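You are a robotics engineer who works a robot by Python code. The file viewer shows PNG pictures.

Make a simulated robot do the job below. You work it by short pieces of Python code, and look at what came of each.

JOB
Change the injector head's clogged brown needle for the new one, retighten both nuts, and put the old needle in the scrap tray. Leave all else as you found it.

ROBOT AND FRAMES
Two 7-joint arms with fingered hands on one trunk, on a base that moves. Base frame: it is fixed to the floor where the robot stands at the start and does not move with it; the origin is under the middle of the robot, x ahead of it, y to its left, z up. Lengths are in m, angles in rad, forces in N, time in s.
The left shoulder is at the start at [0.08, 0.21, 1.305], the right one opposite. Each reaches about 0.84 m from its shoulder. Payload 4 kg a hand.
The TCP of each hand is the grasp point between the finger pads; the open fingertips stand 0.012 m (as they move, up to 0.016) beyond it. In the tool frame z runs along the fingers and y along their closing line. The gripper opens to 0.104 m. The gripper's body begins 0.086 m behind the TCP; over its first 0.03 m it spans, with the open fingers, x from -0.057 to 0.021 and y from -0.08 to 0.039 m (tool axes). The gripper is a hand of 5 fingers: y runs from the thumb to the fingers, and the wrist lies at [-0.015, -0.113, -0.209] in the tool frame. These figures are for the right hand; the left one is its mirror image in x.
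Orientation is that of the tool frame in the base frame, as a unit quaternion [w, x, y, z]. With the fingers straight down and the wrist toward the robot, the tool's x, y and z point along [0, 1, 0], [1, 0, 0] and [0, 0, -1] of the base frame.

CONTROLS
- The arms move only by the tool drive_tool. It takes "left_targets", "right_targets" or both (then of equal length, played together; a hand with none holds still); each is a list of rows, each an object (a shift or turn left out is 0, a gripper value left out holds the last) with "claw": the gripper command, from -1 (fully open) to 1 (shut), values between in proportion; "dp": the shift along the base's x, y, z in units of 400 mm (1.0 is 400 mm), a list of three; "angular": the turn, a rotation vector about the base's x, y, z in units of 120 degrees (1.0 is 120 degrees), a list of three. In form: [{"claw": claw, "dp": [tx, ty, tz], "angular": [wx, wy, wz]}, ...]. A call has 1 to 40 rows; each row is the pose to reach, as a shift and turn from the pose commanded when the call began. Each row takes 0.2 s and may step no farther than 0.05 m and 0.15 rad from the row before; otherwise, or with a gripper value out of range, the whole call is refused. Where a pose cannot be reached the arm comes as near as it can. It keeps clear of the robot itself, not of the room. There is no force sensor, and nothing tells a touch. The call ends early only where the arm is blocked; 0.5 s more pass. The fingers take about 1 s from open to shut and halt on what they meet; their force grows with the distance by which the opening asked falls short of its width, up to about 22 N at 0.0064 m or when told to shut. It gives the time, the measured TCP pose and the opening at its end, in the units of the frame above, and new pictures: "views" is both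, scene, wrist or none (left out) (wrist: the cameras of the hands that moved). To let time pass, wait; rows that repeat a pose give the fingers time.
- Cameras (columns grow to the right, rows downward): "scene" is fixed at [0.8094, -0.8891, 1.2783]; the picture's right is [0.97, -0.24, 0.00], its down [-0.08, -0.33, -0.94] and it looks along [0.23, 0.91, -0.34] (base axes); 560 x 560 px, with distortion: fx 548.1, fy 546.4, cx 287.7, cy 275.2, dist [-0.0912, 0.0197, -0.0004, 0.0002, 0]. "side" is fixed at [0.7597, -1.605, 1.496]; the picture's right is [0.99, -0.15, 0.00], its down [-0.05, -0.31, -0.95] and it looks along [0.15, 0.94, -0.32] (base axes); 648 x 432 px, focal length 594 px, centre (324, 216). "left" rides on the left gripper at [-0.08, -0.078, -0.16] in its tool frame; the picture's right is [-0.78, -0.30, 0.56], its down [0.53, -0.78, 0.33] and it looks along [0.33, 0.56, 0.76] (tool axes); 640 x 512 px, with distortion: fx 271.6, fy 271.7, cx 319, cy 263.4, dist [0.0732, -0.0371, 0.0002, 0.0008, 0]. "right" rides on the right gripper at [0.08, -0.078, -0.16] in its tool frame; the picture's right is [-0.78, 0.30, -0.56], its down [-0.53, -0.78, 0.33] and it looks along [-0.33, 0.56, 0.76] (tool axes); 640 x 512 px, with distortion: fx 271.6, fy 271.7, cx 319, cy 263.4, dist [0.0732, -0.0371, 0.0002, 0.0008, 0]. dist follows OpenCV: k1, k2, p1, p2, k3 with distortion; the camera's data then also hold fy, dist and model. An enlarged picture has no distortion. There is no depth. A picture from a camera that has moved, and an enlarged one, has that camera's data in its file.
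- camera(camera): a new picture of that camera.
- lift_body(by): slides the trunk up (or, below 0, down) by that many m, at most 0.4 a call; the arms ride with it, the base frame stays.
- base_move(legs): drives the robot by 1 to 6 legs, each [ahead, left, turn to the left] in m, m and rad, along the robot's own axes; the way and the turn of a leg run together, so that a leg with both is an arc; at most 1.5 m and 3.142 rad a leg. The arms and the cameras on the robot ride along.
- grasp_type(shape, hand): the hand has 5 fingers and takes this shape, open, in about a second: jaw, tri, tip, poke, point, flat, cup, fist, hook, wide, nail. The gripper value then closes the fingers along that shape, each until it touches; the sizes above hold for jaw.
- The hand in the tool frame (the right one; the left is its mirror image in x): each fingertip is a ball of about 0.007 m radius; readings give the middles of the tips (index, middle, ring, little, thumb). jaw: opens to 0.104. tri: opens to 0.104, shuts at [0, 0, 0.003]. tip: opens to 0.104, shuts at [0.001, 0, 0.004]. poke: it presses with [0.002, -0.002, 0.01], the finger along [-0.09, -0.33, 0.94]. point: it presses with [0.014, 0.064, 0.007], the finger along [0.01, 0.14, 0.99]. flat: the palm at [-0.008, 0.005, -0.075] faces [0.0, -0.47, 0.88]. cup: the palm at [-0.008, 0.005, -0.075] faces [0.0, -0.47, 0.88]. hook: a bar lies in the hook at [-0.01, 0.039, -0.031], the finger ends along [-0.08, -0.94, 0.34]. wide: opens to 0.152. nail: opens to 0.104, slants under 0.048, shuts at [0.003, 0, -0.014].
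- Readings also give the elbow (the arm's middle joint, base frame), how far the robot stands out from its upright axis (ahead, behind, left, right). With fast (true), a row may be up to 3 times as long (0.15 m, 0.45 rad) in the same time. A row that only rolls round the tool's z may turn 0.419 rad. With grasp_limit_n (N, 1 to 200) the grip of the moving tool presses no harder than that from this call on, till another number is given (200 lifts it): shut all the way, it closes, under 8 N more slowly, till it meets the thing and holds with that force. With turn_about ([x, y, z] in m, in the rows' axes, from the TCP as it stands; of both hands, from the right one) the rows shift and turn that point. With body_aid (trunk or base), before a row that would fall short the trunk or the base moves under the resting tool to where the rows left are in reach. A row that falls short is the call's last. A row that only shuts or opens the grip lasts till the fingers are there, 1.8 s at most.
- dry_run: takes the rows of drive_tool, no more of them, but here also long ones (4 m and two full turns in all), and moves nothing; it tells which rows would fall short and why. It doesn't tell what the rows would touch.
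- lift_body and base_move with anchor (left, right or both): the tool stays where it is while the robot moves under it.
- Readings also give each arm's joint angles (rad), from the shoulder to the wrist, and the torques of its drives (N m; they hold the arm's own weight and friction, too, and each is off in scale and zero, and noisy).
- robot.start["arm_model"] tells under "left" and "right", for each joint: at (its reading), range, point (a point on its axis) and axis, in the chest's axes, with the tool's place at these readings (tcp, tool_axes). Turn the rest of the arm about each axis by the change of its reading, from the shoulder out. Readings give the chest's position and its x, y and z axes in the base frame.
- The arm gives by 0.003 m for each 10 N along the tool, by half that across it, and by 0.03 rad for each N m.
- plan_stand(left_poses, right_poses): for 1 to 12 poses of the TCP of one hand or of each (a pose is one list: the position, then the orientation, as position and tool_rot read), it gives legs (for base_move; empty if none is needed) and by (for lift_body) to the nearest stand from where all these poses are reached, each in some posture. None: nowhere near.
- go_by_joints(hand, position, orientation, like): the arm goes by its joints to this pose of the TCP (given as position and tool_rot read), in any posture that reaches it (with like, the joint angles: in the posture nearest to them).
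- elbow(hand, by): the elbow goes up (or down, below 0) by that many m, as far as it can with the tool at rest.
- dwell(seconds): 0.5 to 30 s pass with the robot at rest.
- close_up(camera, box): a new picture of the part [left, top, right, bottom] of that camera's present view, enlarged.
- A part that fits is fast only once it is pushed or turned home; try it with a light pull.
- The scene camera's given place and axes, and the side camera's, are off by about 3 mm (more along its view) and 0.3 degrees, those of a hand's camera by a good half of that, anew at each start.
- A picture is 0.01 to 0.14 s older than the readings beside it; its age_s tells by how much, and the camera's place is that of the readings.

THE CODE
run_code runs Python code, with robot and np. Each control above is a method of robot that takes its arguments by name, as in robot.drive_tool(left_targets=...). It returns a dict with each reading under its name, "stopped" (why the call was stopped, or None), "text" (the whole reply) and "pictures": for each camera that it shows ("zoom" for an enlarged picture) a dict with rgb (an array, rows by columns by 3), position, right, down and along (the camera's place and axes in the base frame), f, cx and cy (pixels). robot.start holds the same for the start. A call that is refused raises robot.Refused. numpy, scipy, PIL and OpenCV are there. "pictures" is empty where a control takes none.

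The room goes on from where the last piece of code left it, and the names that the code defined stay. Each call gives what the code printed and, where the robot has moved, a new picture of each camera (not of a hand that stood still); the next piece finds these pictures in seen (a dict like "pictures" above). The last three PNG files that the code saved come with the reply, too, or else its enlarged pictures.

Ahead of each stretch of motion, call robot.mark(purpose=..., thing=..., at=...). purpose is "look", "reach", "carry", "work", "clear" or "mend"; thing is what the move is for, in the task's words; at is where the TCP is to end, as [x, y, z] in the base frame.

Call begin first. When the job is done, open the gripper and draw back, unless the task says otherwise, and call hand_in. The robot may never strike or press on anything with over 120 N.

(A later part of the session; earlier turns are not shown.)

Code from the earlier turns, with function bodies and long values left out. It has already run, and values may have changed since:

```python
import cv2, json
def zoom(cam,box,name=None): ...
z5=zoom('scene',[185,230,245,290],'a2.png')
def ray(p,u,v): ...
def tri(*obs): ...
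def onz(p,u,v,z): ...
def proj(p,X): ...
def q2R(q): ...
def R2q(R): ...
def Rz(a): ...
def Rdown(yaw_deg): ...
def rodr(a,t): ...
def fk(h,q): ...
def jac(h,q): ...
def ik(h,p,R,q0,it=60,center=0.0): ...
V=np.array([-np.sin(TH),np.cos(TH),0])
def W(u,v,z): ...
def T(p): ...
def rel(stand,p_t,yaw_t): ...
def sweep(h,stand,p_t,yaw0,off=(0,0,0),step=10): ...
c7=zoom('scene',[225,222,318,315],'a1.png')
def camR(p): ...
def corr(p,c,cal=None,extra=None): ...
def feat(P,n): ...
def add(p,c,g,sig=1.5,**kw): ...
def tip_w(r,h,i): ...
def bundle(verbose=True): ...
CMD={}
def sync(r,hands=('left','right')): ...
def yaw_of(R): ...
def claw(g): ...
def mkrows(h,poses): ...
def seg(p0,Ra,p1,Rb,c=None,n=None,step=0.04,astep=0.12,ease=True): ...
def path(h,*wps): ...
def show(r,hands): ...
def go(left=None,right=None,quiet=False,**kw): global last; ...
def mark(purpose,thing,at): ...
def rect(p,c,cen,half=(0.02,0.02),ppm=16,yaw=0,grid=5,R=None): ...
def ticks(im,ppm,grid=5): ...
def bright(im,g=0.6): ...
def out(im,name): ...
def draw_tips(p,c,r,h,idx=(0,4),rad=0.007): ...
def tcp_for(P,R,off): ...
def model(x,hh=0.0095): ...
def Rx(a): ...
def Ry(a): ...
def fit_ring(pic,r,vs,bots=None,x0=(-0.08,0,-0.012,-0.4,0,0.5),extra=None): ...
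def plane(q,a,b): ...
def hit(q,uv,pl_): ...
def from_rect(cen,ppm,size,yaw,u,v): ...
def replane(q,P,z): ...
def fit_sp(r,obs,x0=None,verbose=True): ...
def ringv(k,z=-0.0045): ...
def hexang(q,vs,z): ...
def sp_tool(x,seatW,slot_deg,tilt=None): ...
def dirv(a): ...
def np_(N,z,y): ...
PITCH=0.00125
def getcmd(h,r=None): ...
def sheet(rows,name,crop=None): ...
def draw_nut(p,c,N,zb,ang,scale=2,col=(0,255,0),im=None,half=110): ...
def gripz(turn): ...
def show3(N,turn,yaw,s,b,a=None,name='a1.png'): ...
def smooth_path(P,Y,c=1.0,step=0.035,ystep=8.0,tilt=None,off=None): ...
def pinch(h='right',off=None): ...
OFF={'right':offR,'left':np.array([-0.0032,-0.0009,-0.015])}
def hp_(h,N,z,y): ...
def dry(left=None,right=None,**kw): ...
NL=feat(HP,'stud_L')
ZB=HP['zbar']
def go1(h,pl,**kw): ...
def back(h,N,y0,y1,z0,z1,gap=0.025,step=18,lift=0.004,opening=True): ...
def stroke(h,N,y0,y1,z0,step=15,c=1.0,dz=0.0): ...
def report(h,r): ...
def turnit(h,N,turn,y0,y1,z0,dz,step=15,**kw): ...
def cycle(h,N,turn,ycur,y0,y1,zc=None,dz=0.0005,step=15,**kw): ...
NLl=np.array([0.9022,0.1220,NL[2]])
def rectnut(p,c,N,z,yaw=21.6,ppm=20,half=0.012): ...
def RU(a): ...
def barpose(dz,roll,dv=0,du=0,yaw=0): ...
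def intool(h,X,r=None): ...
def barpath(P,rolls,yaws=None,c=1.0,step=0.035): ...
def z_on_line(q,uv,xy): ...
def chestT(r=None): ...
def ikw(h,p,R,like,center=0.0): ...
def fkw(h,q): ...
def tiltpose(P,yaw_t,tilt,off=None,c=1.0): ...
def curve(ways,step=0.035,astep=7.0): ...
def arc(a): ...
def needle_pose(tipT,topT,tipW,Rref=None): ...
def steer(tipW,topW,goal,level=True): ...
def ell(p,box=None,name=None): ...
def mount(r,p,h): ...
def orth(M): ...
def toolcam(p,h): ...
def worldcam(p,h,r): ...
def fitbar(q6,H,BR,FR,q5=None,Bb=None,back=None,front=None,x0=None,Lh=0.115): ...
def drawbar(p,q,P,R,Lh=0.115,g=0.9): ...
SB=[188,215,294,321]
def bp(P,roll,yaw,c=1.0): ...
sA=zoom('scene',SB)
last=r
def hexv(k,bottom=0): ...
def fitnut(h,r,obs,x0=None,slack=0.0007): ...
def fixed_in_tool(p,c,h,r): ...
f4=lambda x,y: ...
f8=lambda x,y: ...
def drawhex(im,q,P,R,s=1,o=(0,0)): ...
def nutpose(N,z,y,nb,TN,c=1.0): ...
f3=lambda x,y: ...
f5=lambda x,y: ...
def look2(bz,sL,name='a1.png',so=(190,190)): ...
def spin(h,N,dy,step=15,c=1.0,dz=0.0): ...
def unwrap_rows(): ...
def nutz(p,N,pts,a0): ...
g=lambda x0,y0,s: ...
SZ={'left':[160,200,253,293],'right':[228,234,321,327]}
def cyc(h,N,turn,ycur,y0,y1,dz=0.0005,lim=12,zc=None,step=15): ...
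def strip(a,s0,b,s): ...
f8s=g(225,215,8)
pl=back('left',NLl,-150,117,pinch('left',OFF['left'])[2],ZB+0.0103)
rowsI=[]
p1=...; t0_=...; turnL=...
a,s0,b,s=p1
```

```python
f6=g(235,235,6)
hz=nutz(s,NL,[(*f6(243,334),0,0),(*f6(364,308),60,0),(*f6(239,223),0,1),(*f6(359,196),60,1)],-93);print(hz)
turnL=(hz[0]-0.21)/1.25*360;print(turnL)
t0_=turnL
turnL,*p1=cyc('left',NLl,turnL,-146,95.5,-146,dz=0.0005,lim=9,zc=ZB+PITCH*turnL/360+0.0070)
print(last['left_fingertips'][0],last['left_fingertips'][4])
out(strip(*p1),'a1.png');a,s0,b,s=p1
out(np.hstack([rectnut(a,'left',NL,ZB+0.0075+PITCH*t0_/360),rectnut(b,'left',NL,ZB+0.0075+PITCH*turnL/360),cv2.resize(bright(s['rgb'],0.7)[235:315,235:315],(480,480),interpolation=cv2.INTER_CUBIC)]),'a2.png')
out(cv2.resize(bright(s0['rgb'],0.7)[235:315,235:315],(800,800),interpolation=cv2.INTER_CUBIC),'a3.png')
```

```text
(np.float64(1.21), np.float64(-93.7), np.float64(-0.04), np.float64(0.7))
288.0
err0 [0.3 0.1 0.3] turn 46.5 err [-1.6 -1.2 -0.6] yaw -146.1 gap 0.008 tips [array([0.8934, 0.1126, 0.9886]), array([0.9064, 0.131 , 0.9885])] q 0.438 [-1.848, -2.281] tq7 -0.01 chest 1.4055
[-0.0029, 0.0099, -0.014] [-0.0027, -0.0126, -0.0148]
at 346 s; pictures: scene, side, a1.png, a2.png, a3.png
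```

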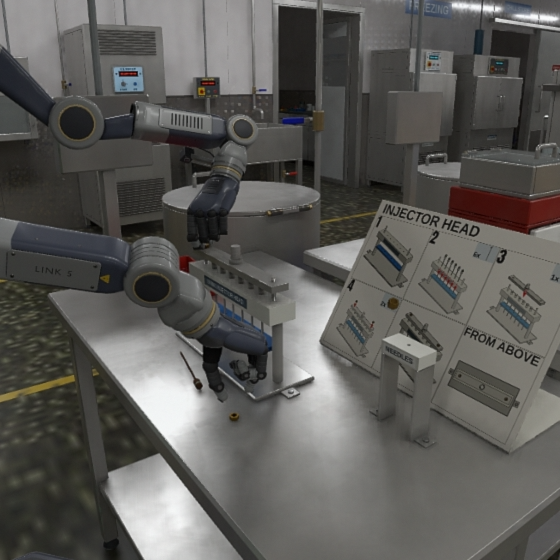

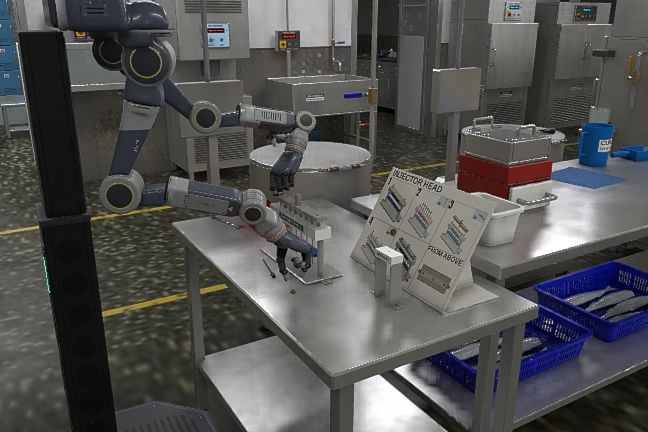

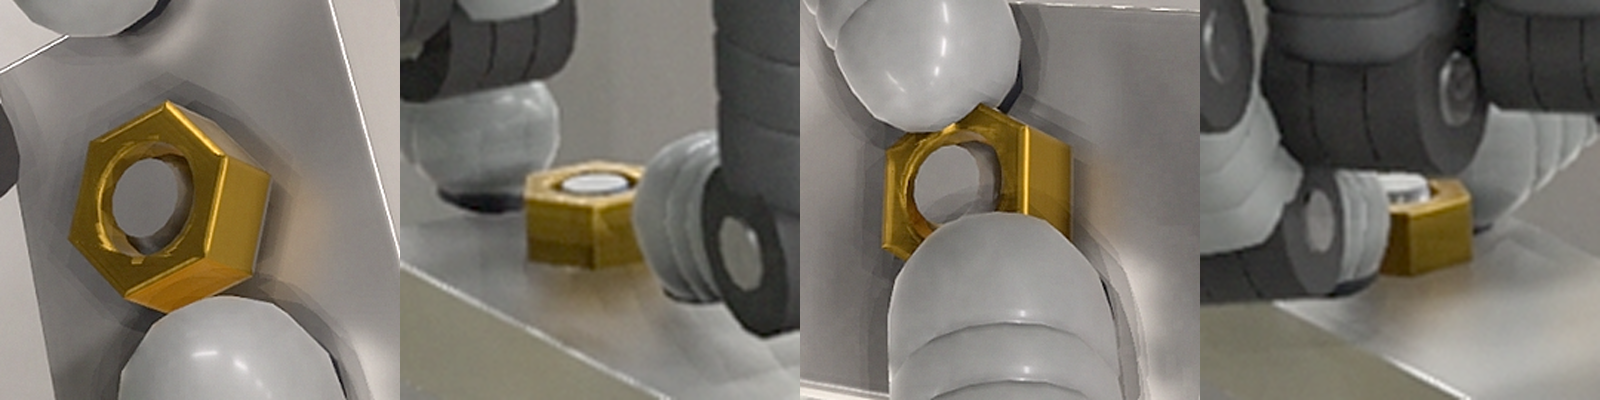

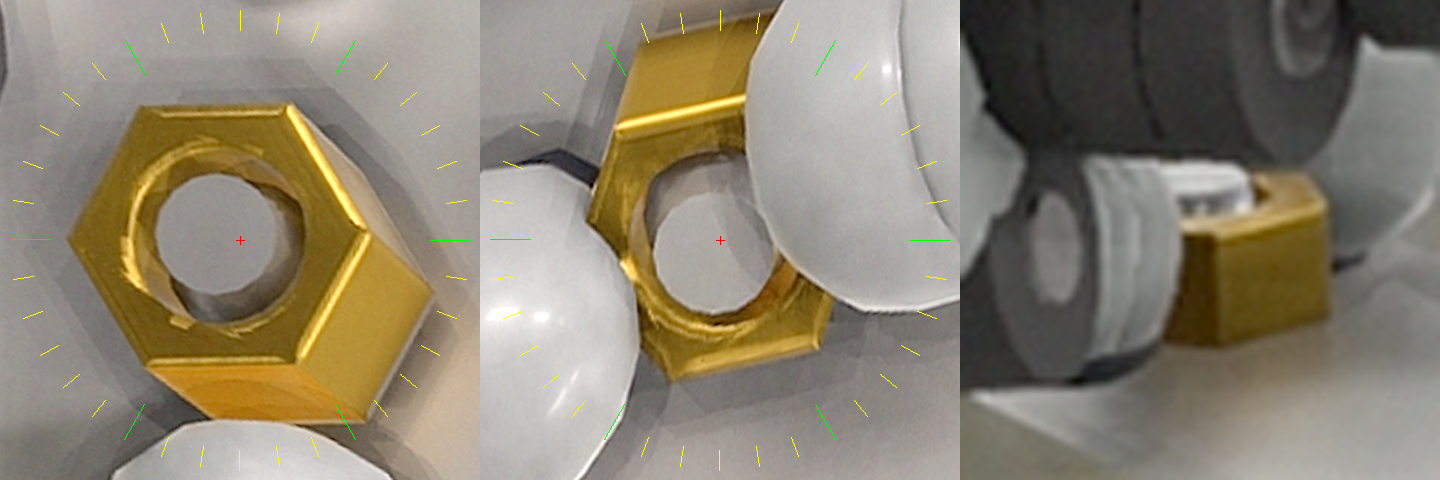

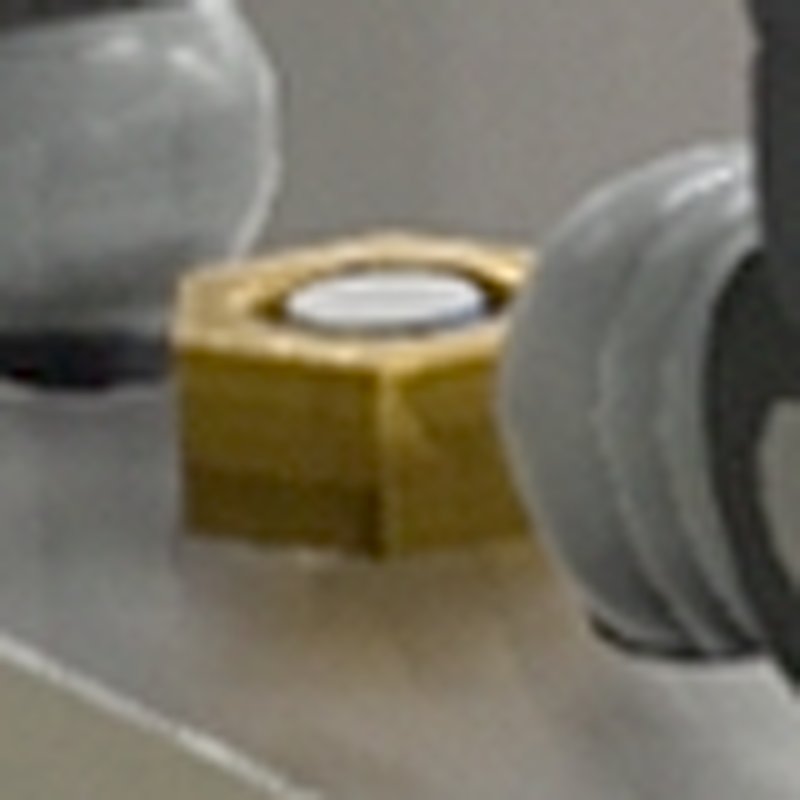

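```python
print(nutz(s,NL,[(*f6(260,346),0,0),(*f6(370,321),60,0),(*f6(255,238),0,1),(*f6(366,208),60,1)],-88))
f10=g(235,235,10)
print(nutz(s0,NL,[(*f10(385,560),0,0),(*f10(184,533),-60,0),(*f10(380,374),0,1),(*f10(172,346),-60,1)],-98))
sA2=zoom('scene',SB)
out(np.hstack([cv2.resize(bright(sA['rgb'],0.8),None,fx=1.6,fy=1.6,interpolation=cv2.INTER_CUBIC),cv2.resize(bright(sA2['rgb'],0.8),None,fx=1.6,fy=1.6,interpolation=cv2.INTER_CUBIC)]),'a1.png')
```

```text
(np.float64(0.36), np.float64(-87.5), np.float64(-0.05), np.float64(1.02))
(np.float64(1.13), np.float64(-98.4), np.float64(-0.06), np.float64(0.62))
at 346 s; pictures: a1.png
```

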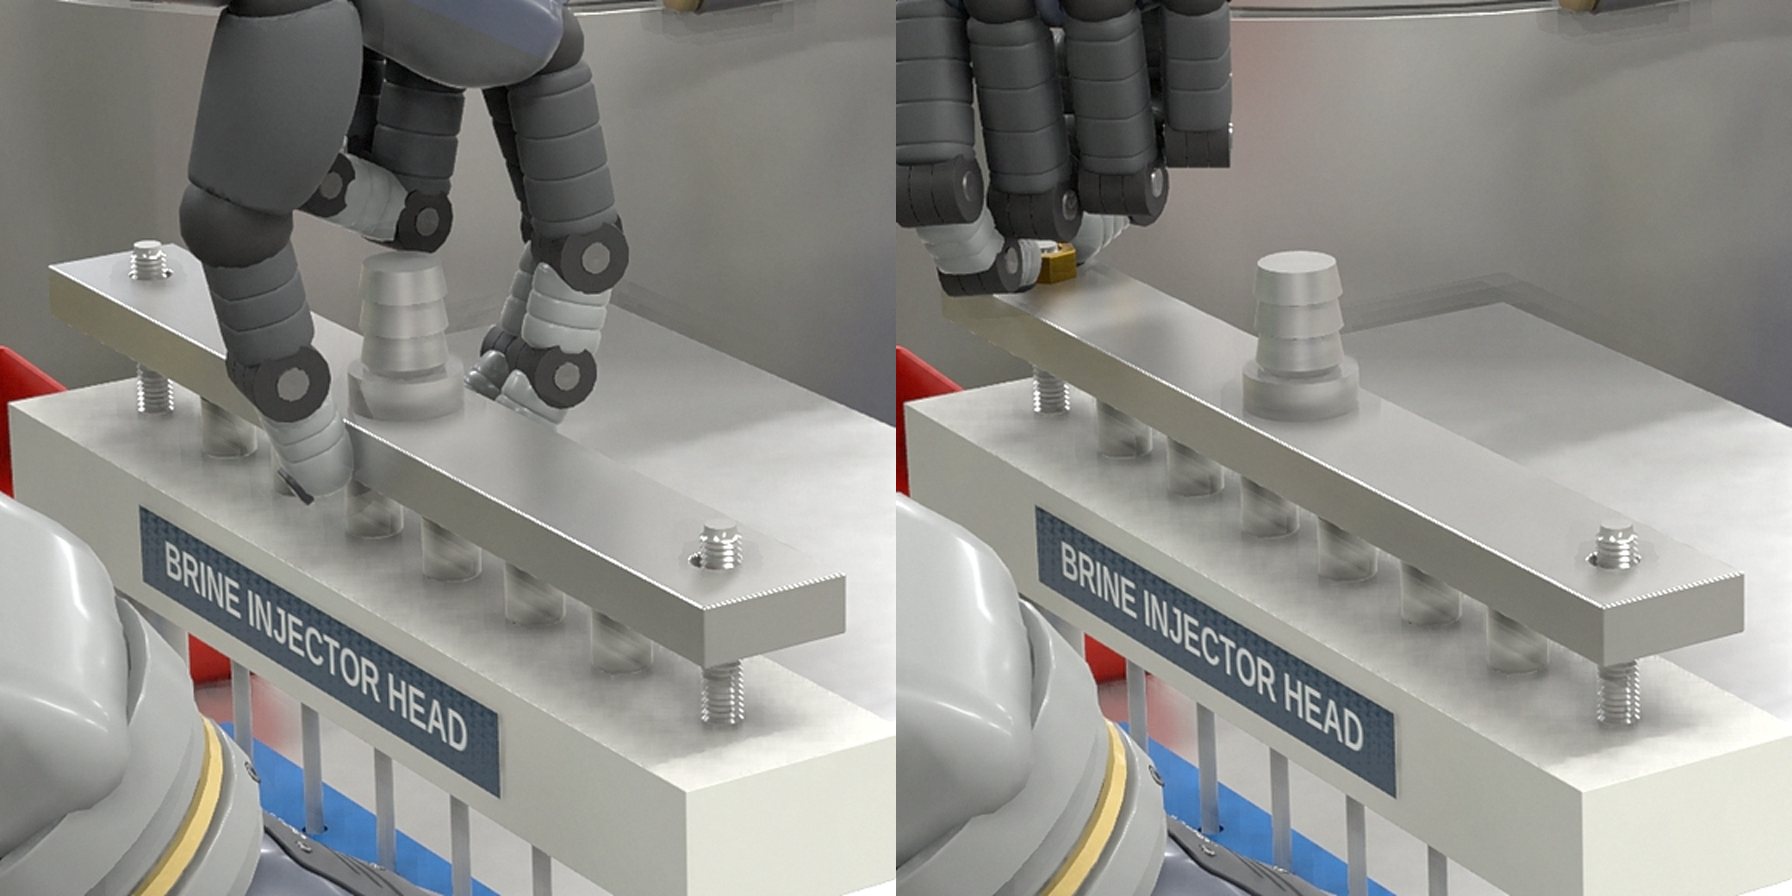

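```python
h='left';N=NLl;y0=-19
pl=back(h,N,-146,y0,pinch(h,OFF[h])[2],ZB+0.0052)
mark('reach','left nut',pl[-1][0]);r=go1(h,pl,quiet=True);report(h,r)
a=zoom(h,[268,268,374,353]);s0=zoom('scene',SZ[h]);ra=r
out(np.hstack([cv2.resize(draw_tips(a,'left',r,'left')[100:420,160:480],(640,640)),cv2.resize(bright(s0['rgb'],0.7)[215:335,215:335],(640,640),interpolation=cv2.INTER_CUBIC),cv2.resize(rectnut(worldcam(a,'left',r),None,NL,ZB+0.0067),(640,640))]),'a1.png')
print(intool('left',[NLl[0],NLl[1],ZB+0.0067]),r['left_fingertips'],r['left_joint torques'])
```

```text
err [-0.8  0.3  2.3] yaw -18.7 gap 0.0246 tips [array([0.9215, 0.1228, 0.9892]), array([0.8823, 0.121 , 0.9899])] q 1.56 [-1.059, 0.038] tq7 0.06 chest 1.4061
[-0.002  -0.0001 -0.0142] [[-0.0022, 0.0192, -0.0139], [0.0082, -0.0048, -0.0475], [0.0252, -0.008, -0.0549], [0.0369, -0.0077, -0.062], [-0.002, -0.02, -0.016]] [-0.49, 6.13, -1.0, 4.54, 0.0, 0.63, 0.06]
at 350 s; pictures: scene, left, side, a1.png
```

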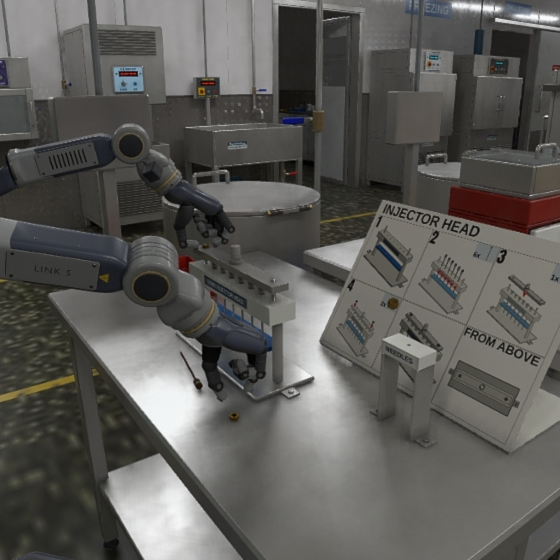

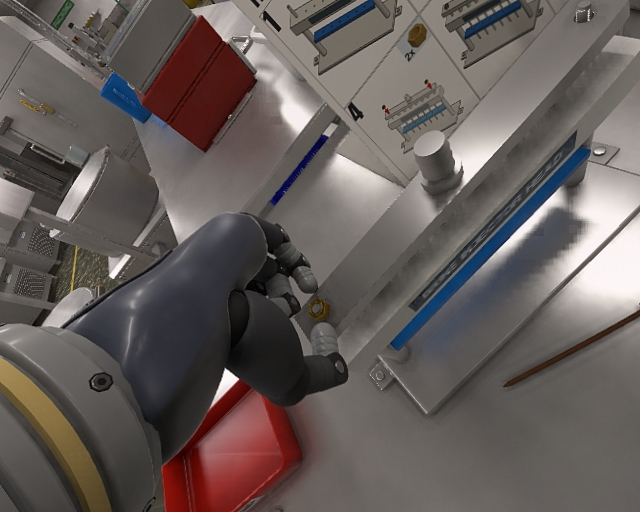

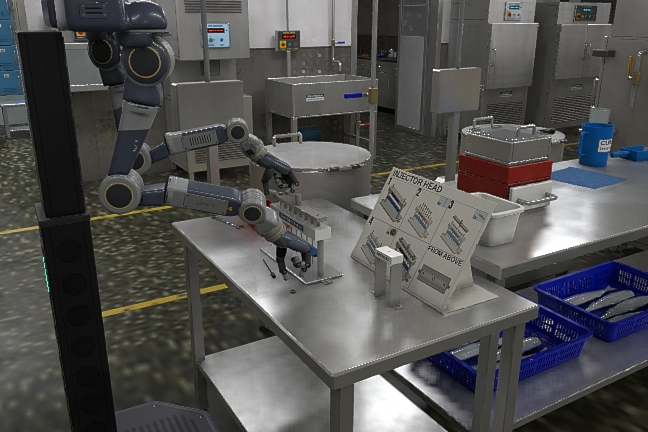

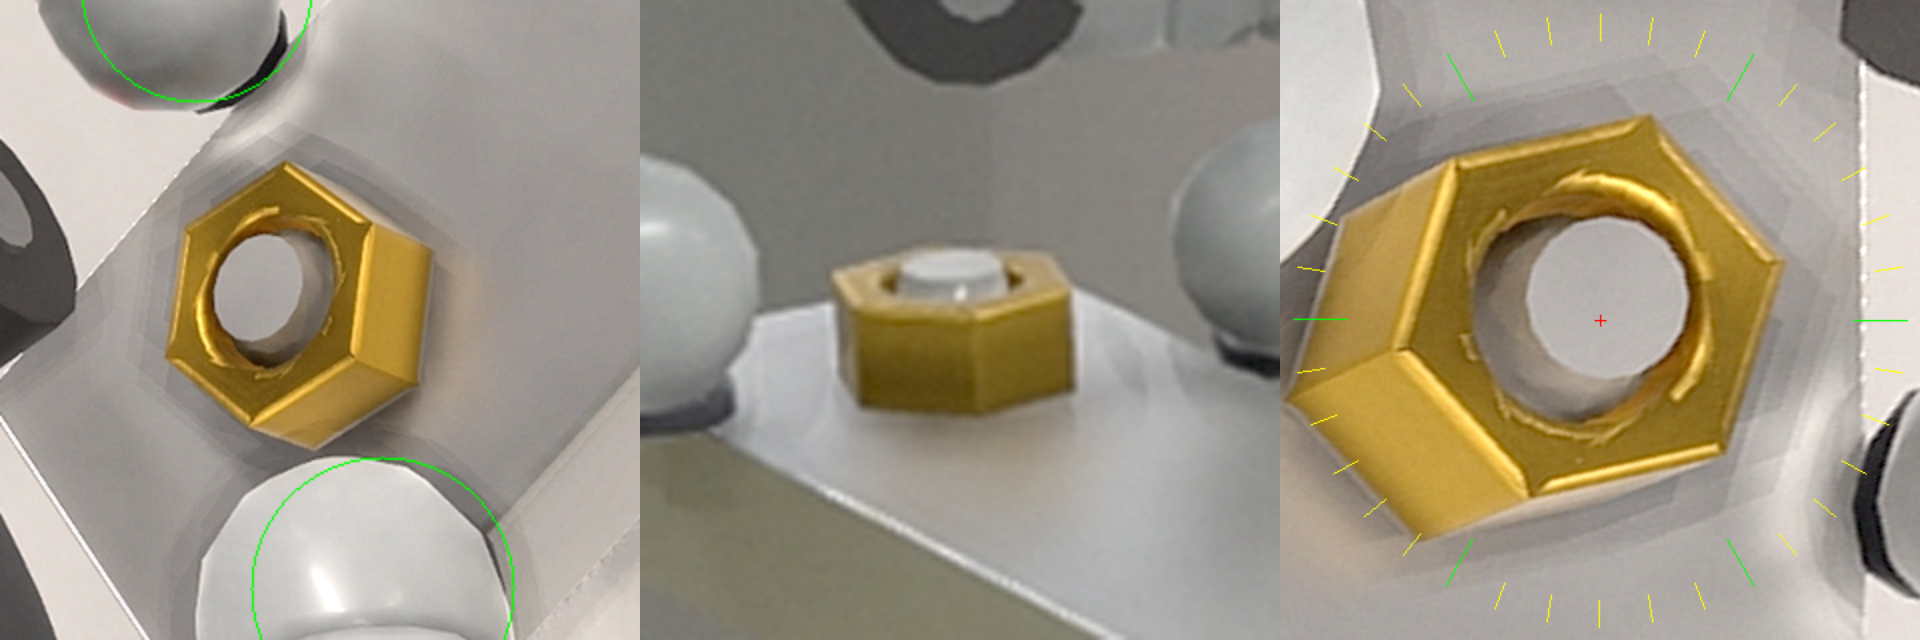

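```python
def nutang(p,h,r,N,z):
    """vertex angle (table) from edge directions of the rectified top face"""
    im=rect(worldcam(p,h,r),None,[N[0],N[1],z],(0.012,0.012),20,yaw=21.6).astype(float)
    m=(im[...,0]>1.25*im[...,2]+8)&(im[...,1]>1.1*im[...,2])
    m=cv2.dilate(m.astype(np.uint8),np.ones((7,7)))>0
    return im,m
def tight(h,N,ya,yb,z,step=5,close=True):
    pl=[(CMD[h][0],CMD[h][1],1.0)] if close else []
    n=int(np.ceil(abs(yb-ya)/step));pl+=[(*hp_(h,N,z,y),1.0) for y in np.linspace(ya,yb,n+1)[1:]]
    mark('work',h+' nut',pl[-1][0]);r=go1(h,pl,quiet=True,grasp_limit_n=200);report(h,r)
    print(r[h+'_fingertips'][0],r[h+'_fingertips'][4],r[h+'_joint torques'])
    return r,*views(h,N,r)
def views(h,N,r,name='a1.png'):
    a=zoom(h,[268,268,374,353] if h=='left' else [266,268,372,353]);s0=zoom('scene',SZ[h])
    out(np.hstack([cv2.resize(bright(a['rgb'],0.8)[100:420,160:480],(640,640)),cv2.resize(bright(s0['rgb'],0.7)[215:335,215:335],(640,640),interpolation=cv2.INTER_CUBIC),cv2.resize(rectnut(worldcam(a,h,r),None,N,ZB+0.0067),(640,640))]),name)
    return a,s0
r,a,s0=tight('left',NLl,-19,-59,ZB+0.0052)
```

```text
err [-0.5  0.9  2.1] yaw -58.6 gap 0.0081 tips [array([0.9089, 0.114 , 0.9887]), array([0.8918, 0.1284, 0.9887])] q 1.415 [-1.297, -0.951] tq7 -0.1 chest 1.4054
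[-0.0042, 0.0102, -0.014] [-0.0031, -0.0121, -0.0148] [0.72, 6.98, -0.79, 4.05, -0.03, 0.01, -0.1]
at 352 s; pictures: scene, left, side, a1.png
```

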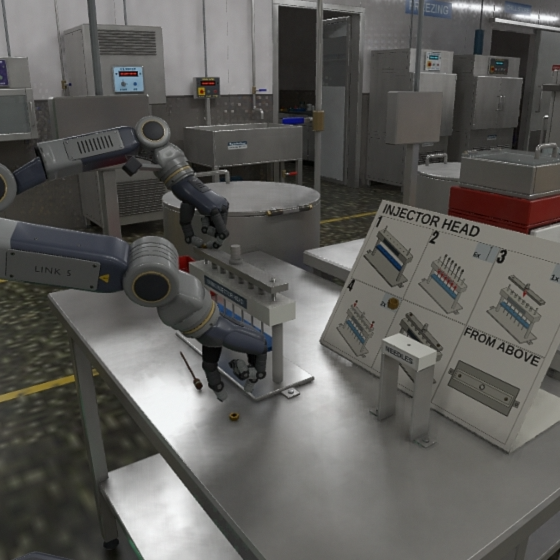

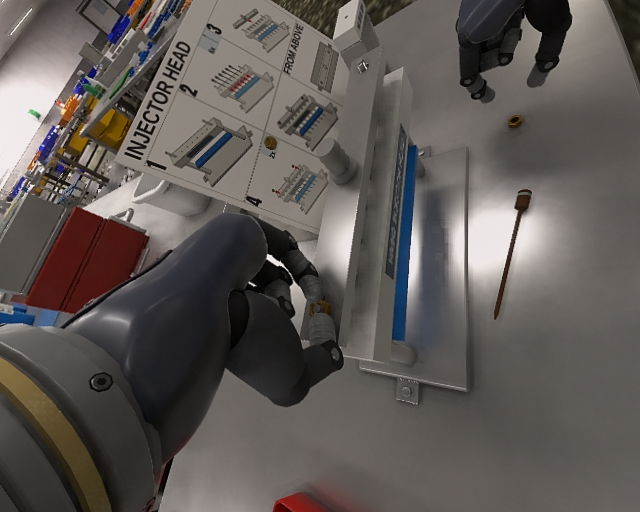

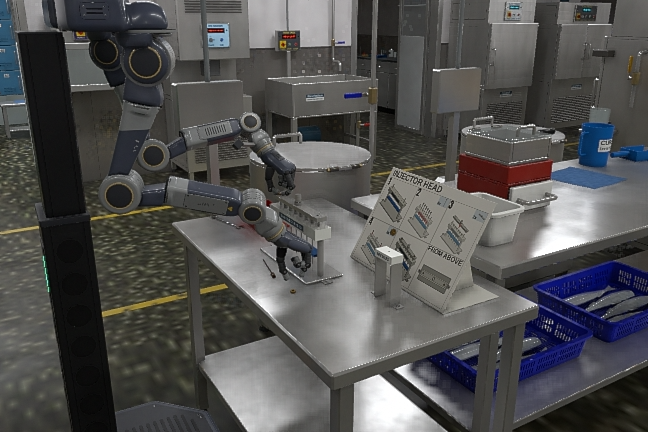

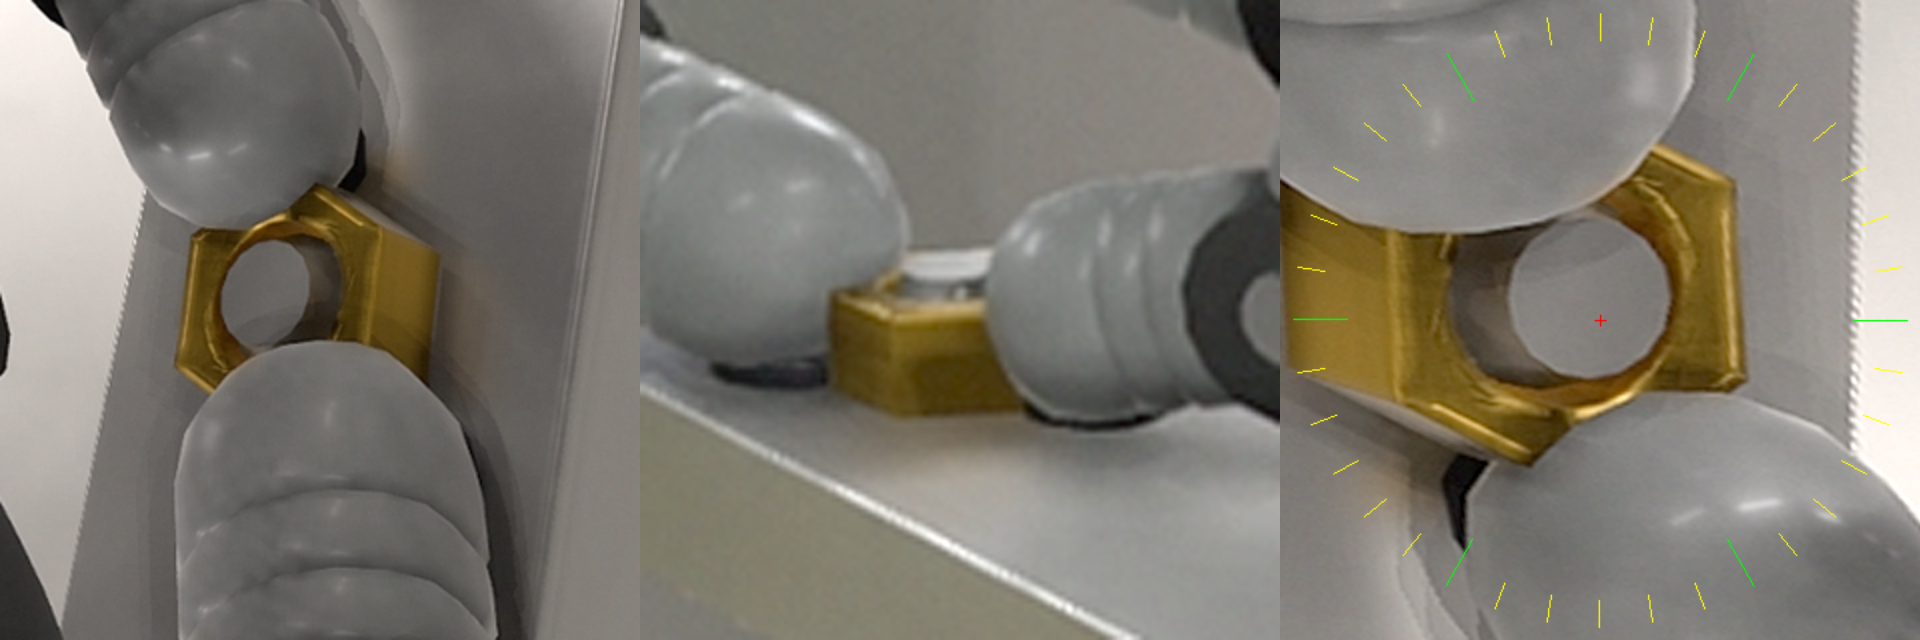

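```python
r,a,s0=tight('left',NLl,-59,-99,ZB+0.0052,close=False)
```

```text
err [ 1.4 -0.5  2.1] yaw -98.6 gap 0.0077 tips [array([0.9036, 0.1101, 0.9887]), array([0.8996, 0.132 , 0.9888])] q 1.047 [-1.656, -1.607] tq7 -0.09 chest 1.4052
[-0.0042, 0.0102, -0.014] [-0.0031, -0.0121, -0.0148] [0.96, 8.43, -0.72, 3.62, -0.27, -0.32, -0.09]
at 354 s; pictures: scene, left, side, a1.png
```

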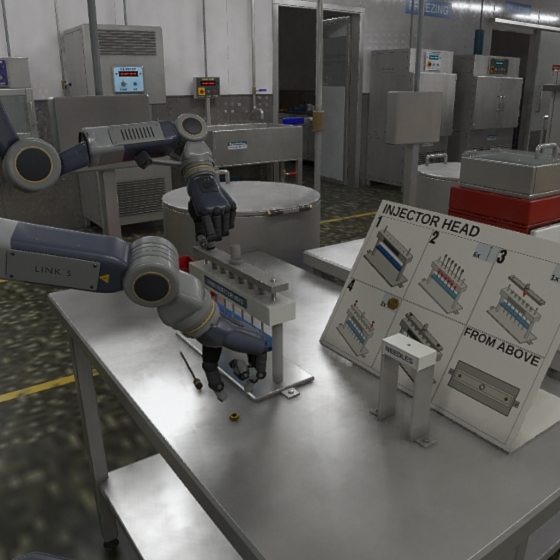

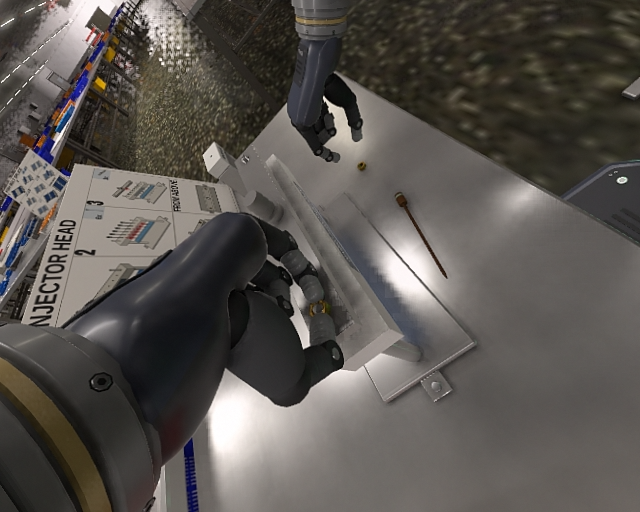

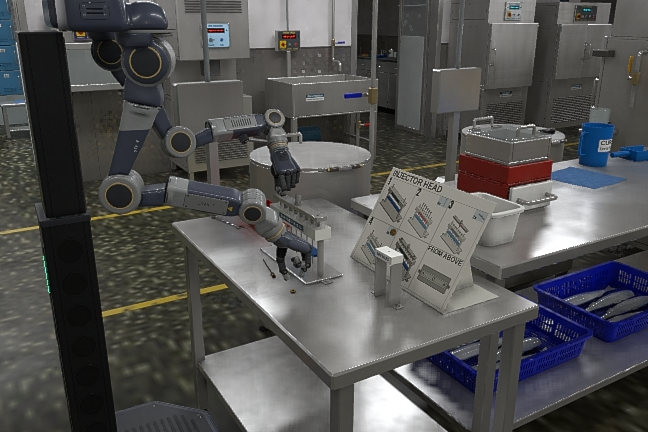

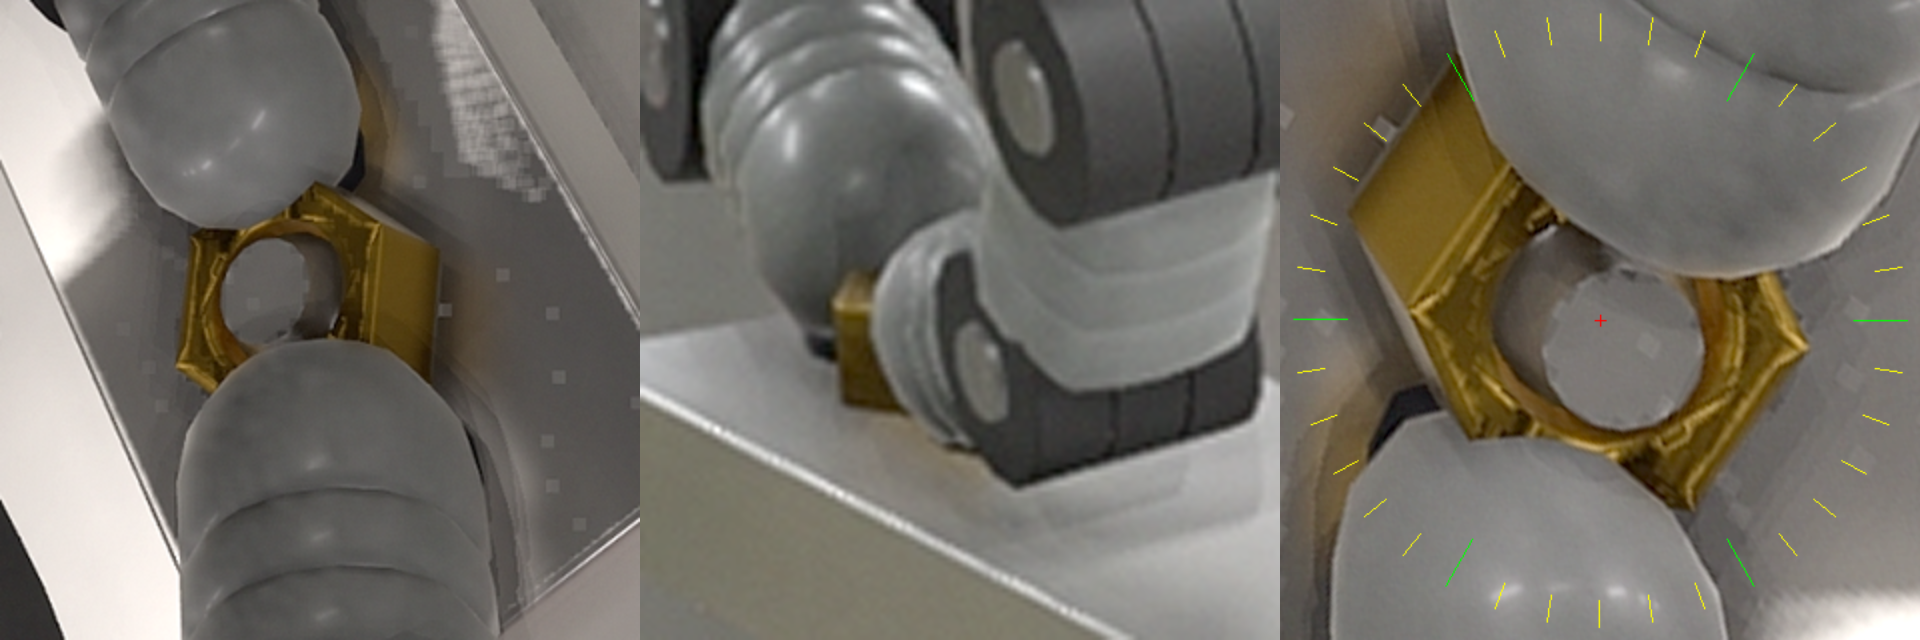

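```python
sA3=zoom('scene',SB)
cr=lambda p:cv2.resize(bright(p['rgb'],0.8)[300:470,380:550],None,fx=3.5,fy=3.5,interpolation=cv2.INTER_CUBIC)
cl=lambda p:cv2.resize(bright(p['rgb'],0.8)[120:290,0:170],None,fx=3.5,fy=3.5,interpolation=cv2.INTER_CUBIC)
out(np.vstack([np.hstack([cr(sA),cr(sA2),cr(sA3)]),np.hstack([cl(sA),cl(sA2),cl(sA3)])]),'a1.png')
```

```text
at 354 s; pictures: a1.png
```

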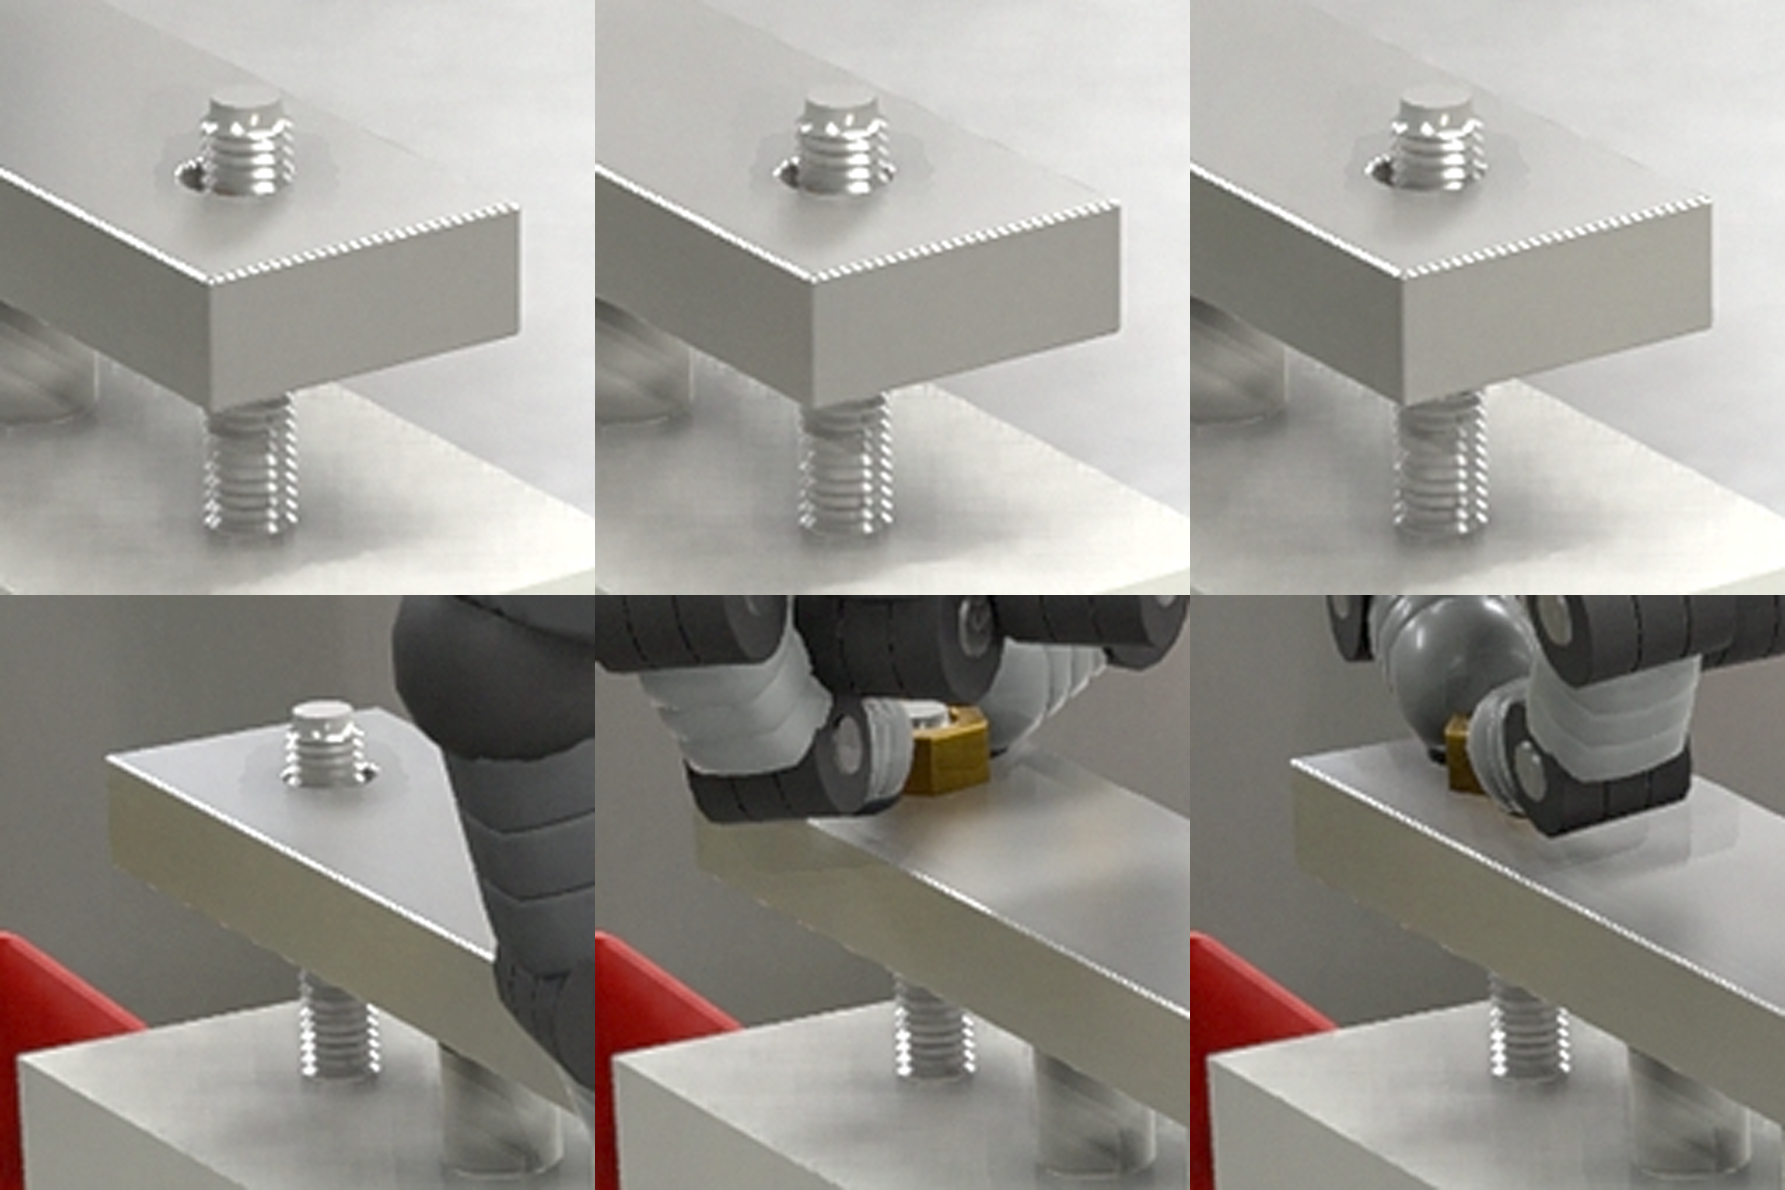

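```python
out(cv2.resize(bright(s0['rgb'],0.7)[245:305,235:295],None,fx=12,fy=12,interpolation=cv2.INTER_CUBIC),'a1.png')
# same crop of the original picture
q0=corr(z5,'scene');qn=corr(s0,'scene')
def reproj(p,like):
    s=like['f']/p['f'];M=np.array([[s,0,like['cx']-s*p['cx']],[0,s,like['cy']-s*p['cy']]]);return cv2.warpAffine(p['rgb'],M,(560,560),flags=cv2.INTER_CUBIC)
A=reproj(z5,s0);B=s0['rgb']
k=lambda im:cv2.resize(bright(im,0.7)[235:355,185:305],None,fx=7,fy=7,interpolation=cv2.INTER_CUBIC)
im=np.hstack([k(A),k(B)])
for y in range(0,840,70): im[y,::4]=(255,0,0)
out(im,'a2.png')
sR=zoom('scene',SZ['right']);A=reproj(c7,sR)
k=lambda im:cv2.resize(bright(im,0.7)[240:380,230:380],None,fx=6,fy=6,interpolation=cv2.INTER_CUBIC)
im=np.hstack([k(A),k(sR['rgb'])])
for y in range(0,840,60): im[y,::4]=(255,0,0)
out(im,'a3.png')
```

```text
at 354 s; pictures: a1.png, a2.png, a3.png
```

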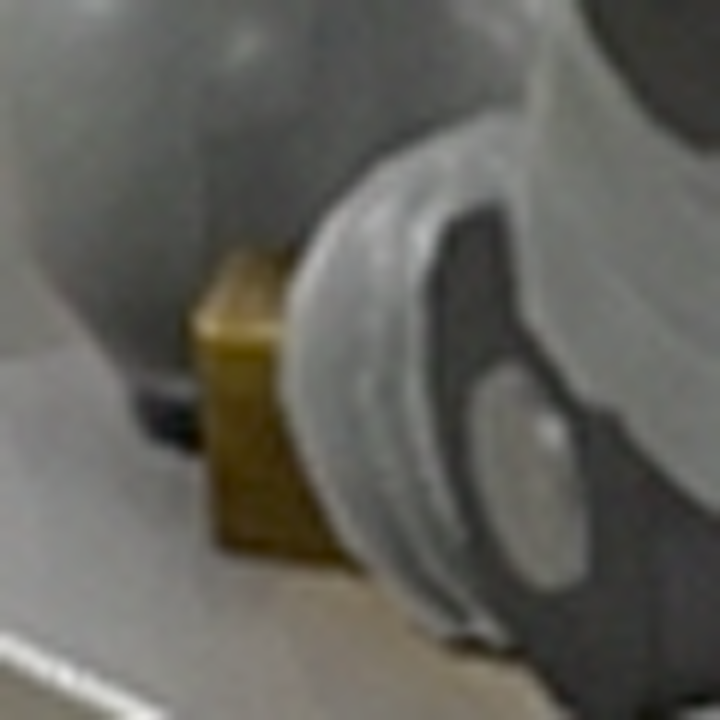

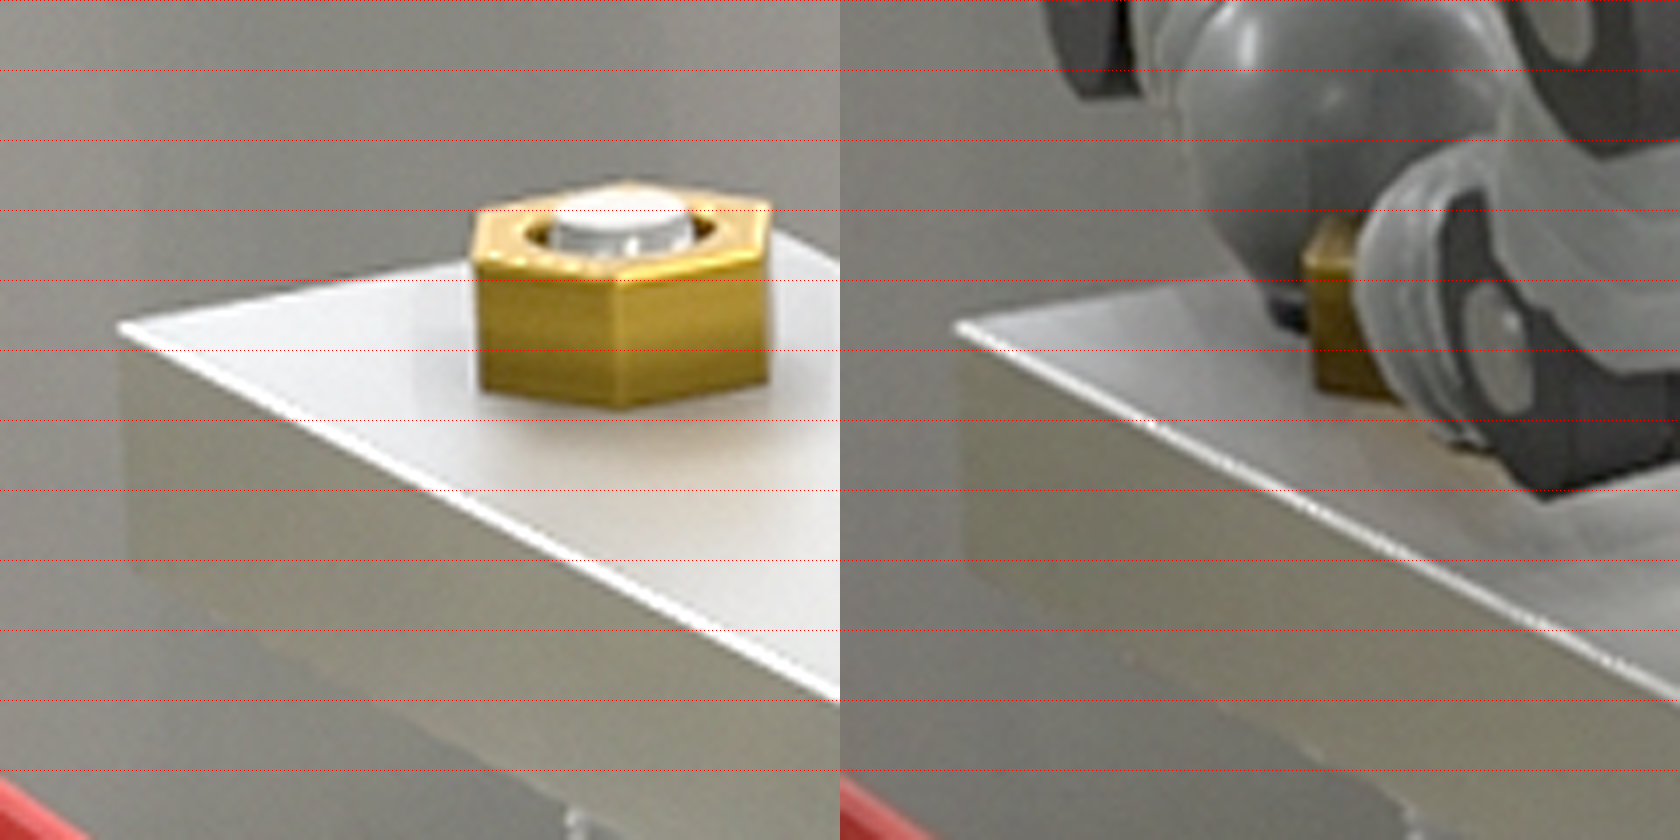

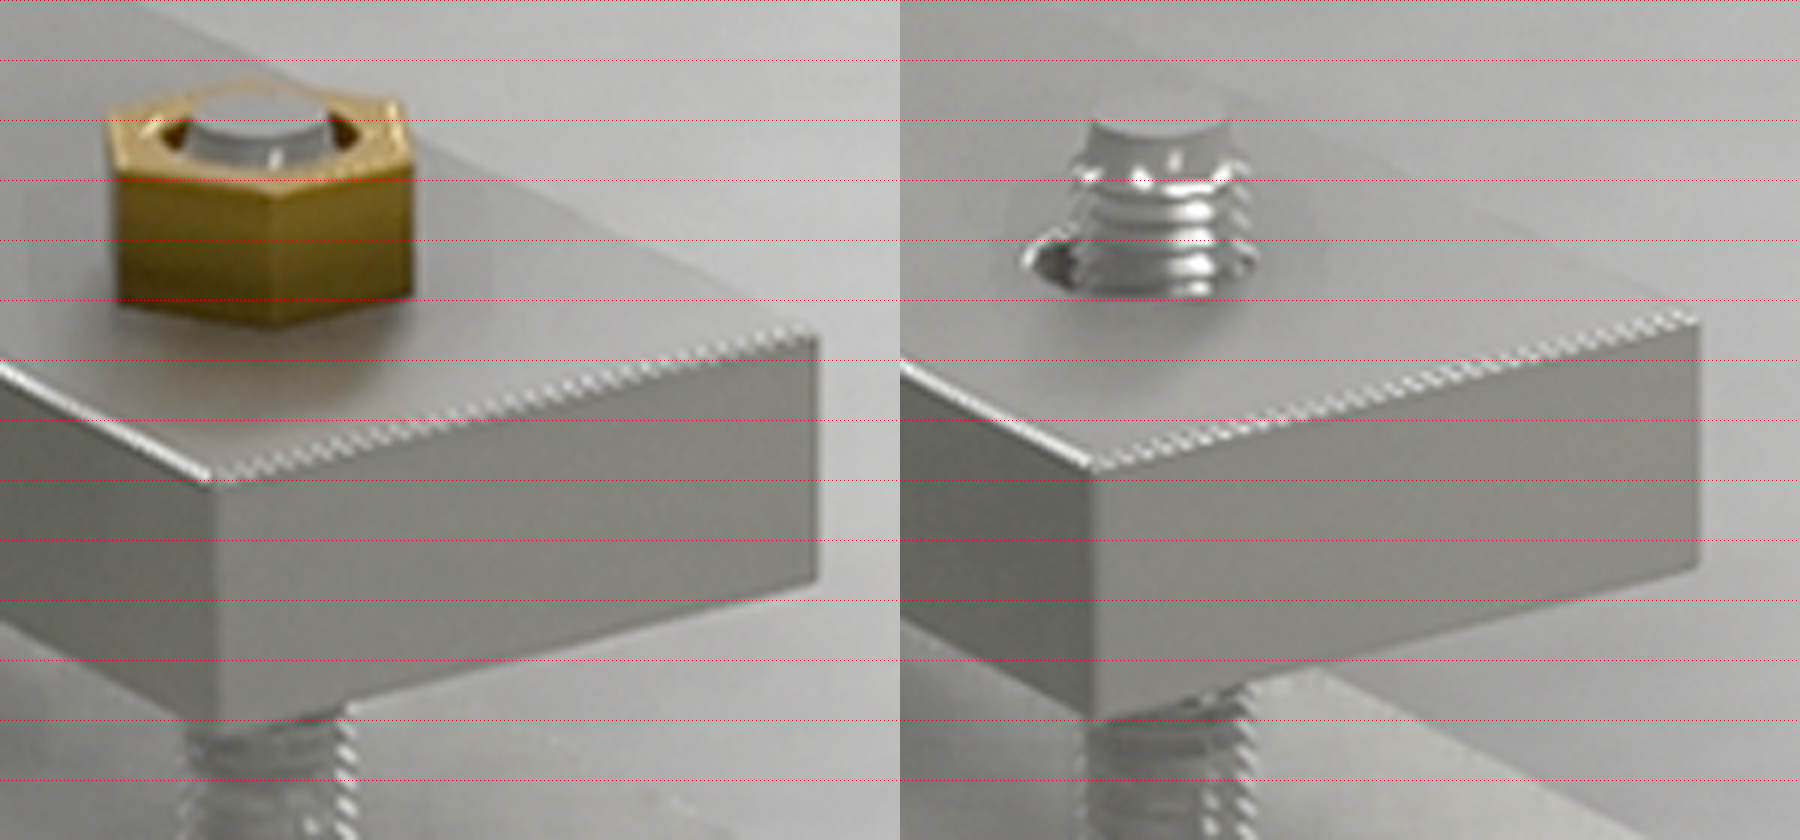

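```python
p_,R_=CMD['left']
pl=[(p_+[0,0,0.0015],R_,claw(0.025)),(p_+[0,0,0.004],R_,claw(0.025)),(p_+[0,0,0.012],R_,claw(0.025)),(p_+[0,0,0.028]+0.006*V,R_,claw(0.025)),(p_+[0,0,0.04]+0.025*V,R_,claw(0.025)),(p_+[0,0,0.045]+0.045*V,R_,claw(0.025))]
mark('clear','left nut',pl[-1][0]);r=go(left=pl,quiet=True);report('left',r)
sR2=zoom('scene',SZ['right']);s0=zoom('scene',SZ['left'])
k=lambda im:cv2.resize(bright(im,0.7)[240:380,230:380],None,fx=6,fy=6,interpolation=cv2.INTER_CUBIC)
im=np.hstack([k(sR['rgb']),k(sR2['rgb'])])
for y in range(0,840,60): im[y,::4]=(255,0,0)
out(im,'a1.png')
k=lambda im:cv2.resize(bright(im,0.7)[235:355,185:305],None,fx=7,fy=7,interpolation=cv2.INTER_CUBIC)
im=np.hstack([k(reproj(z5,s0)),k(s0['rgb'])])
for y in range(0,840,70): im[y,::4]=(255,0,0)
out(im,'a2.png')
```

```text
err [0.3 1.4 0.8] yaw -99.0 gap 0.0248 tips [array([0.8908, 0.1449, 1.0323]), array([0.8803, 0.1835, 1.0325])] q 1.173 [-1.843, -1.614] tq7 0.07 chest 1.4052
at 356 s; pictures: scene, left, side, a1.png, a2.png
```

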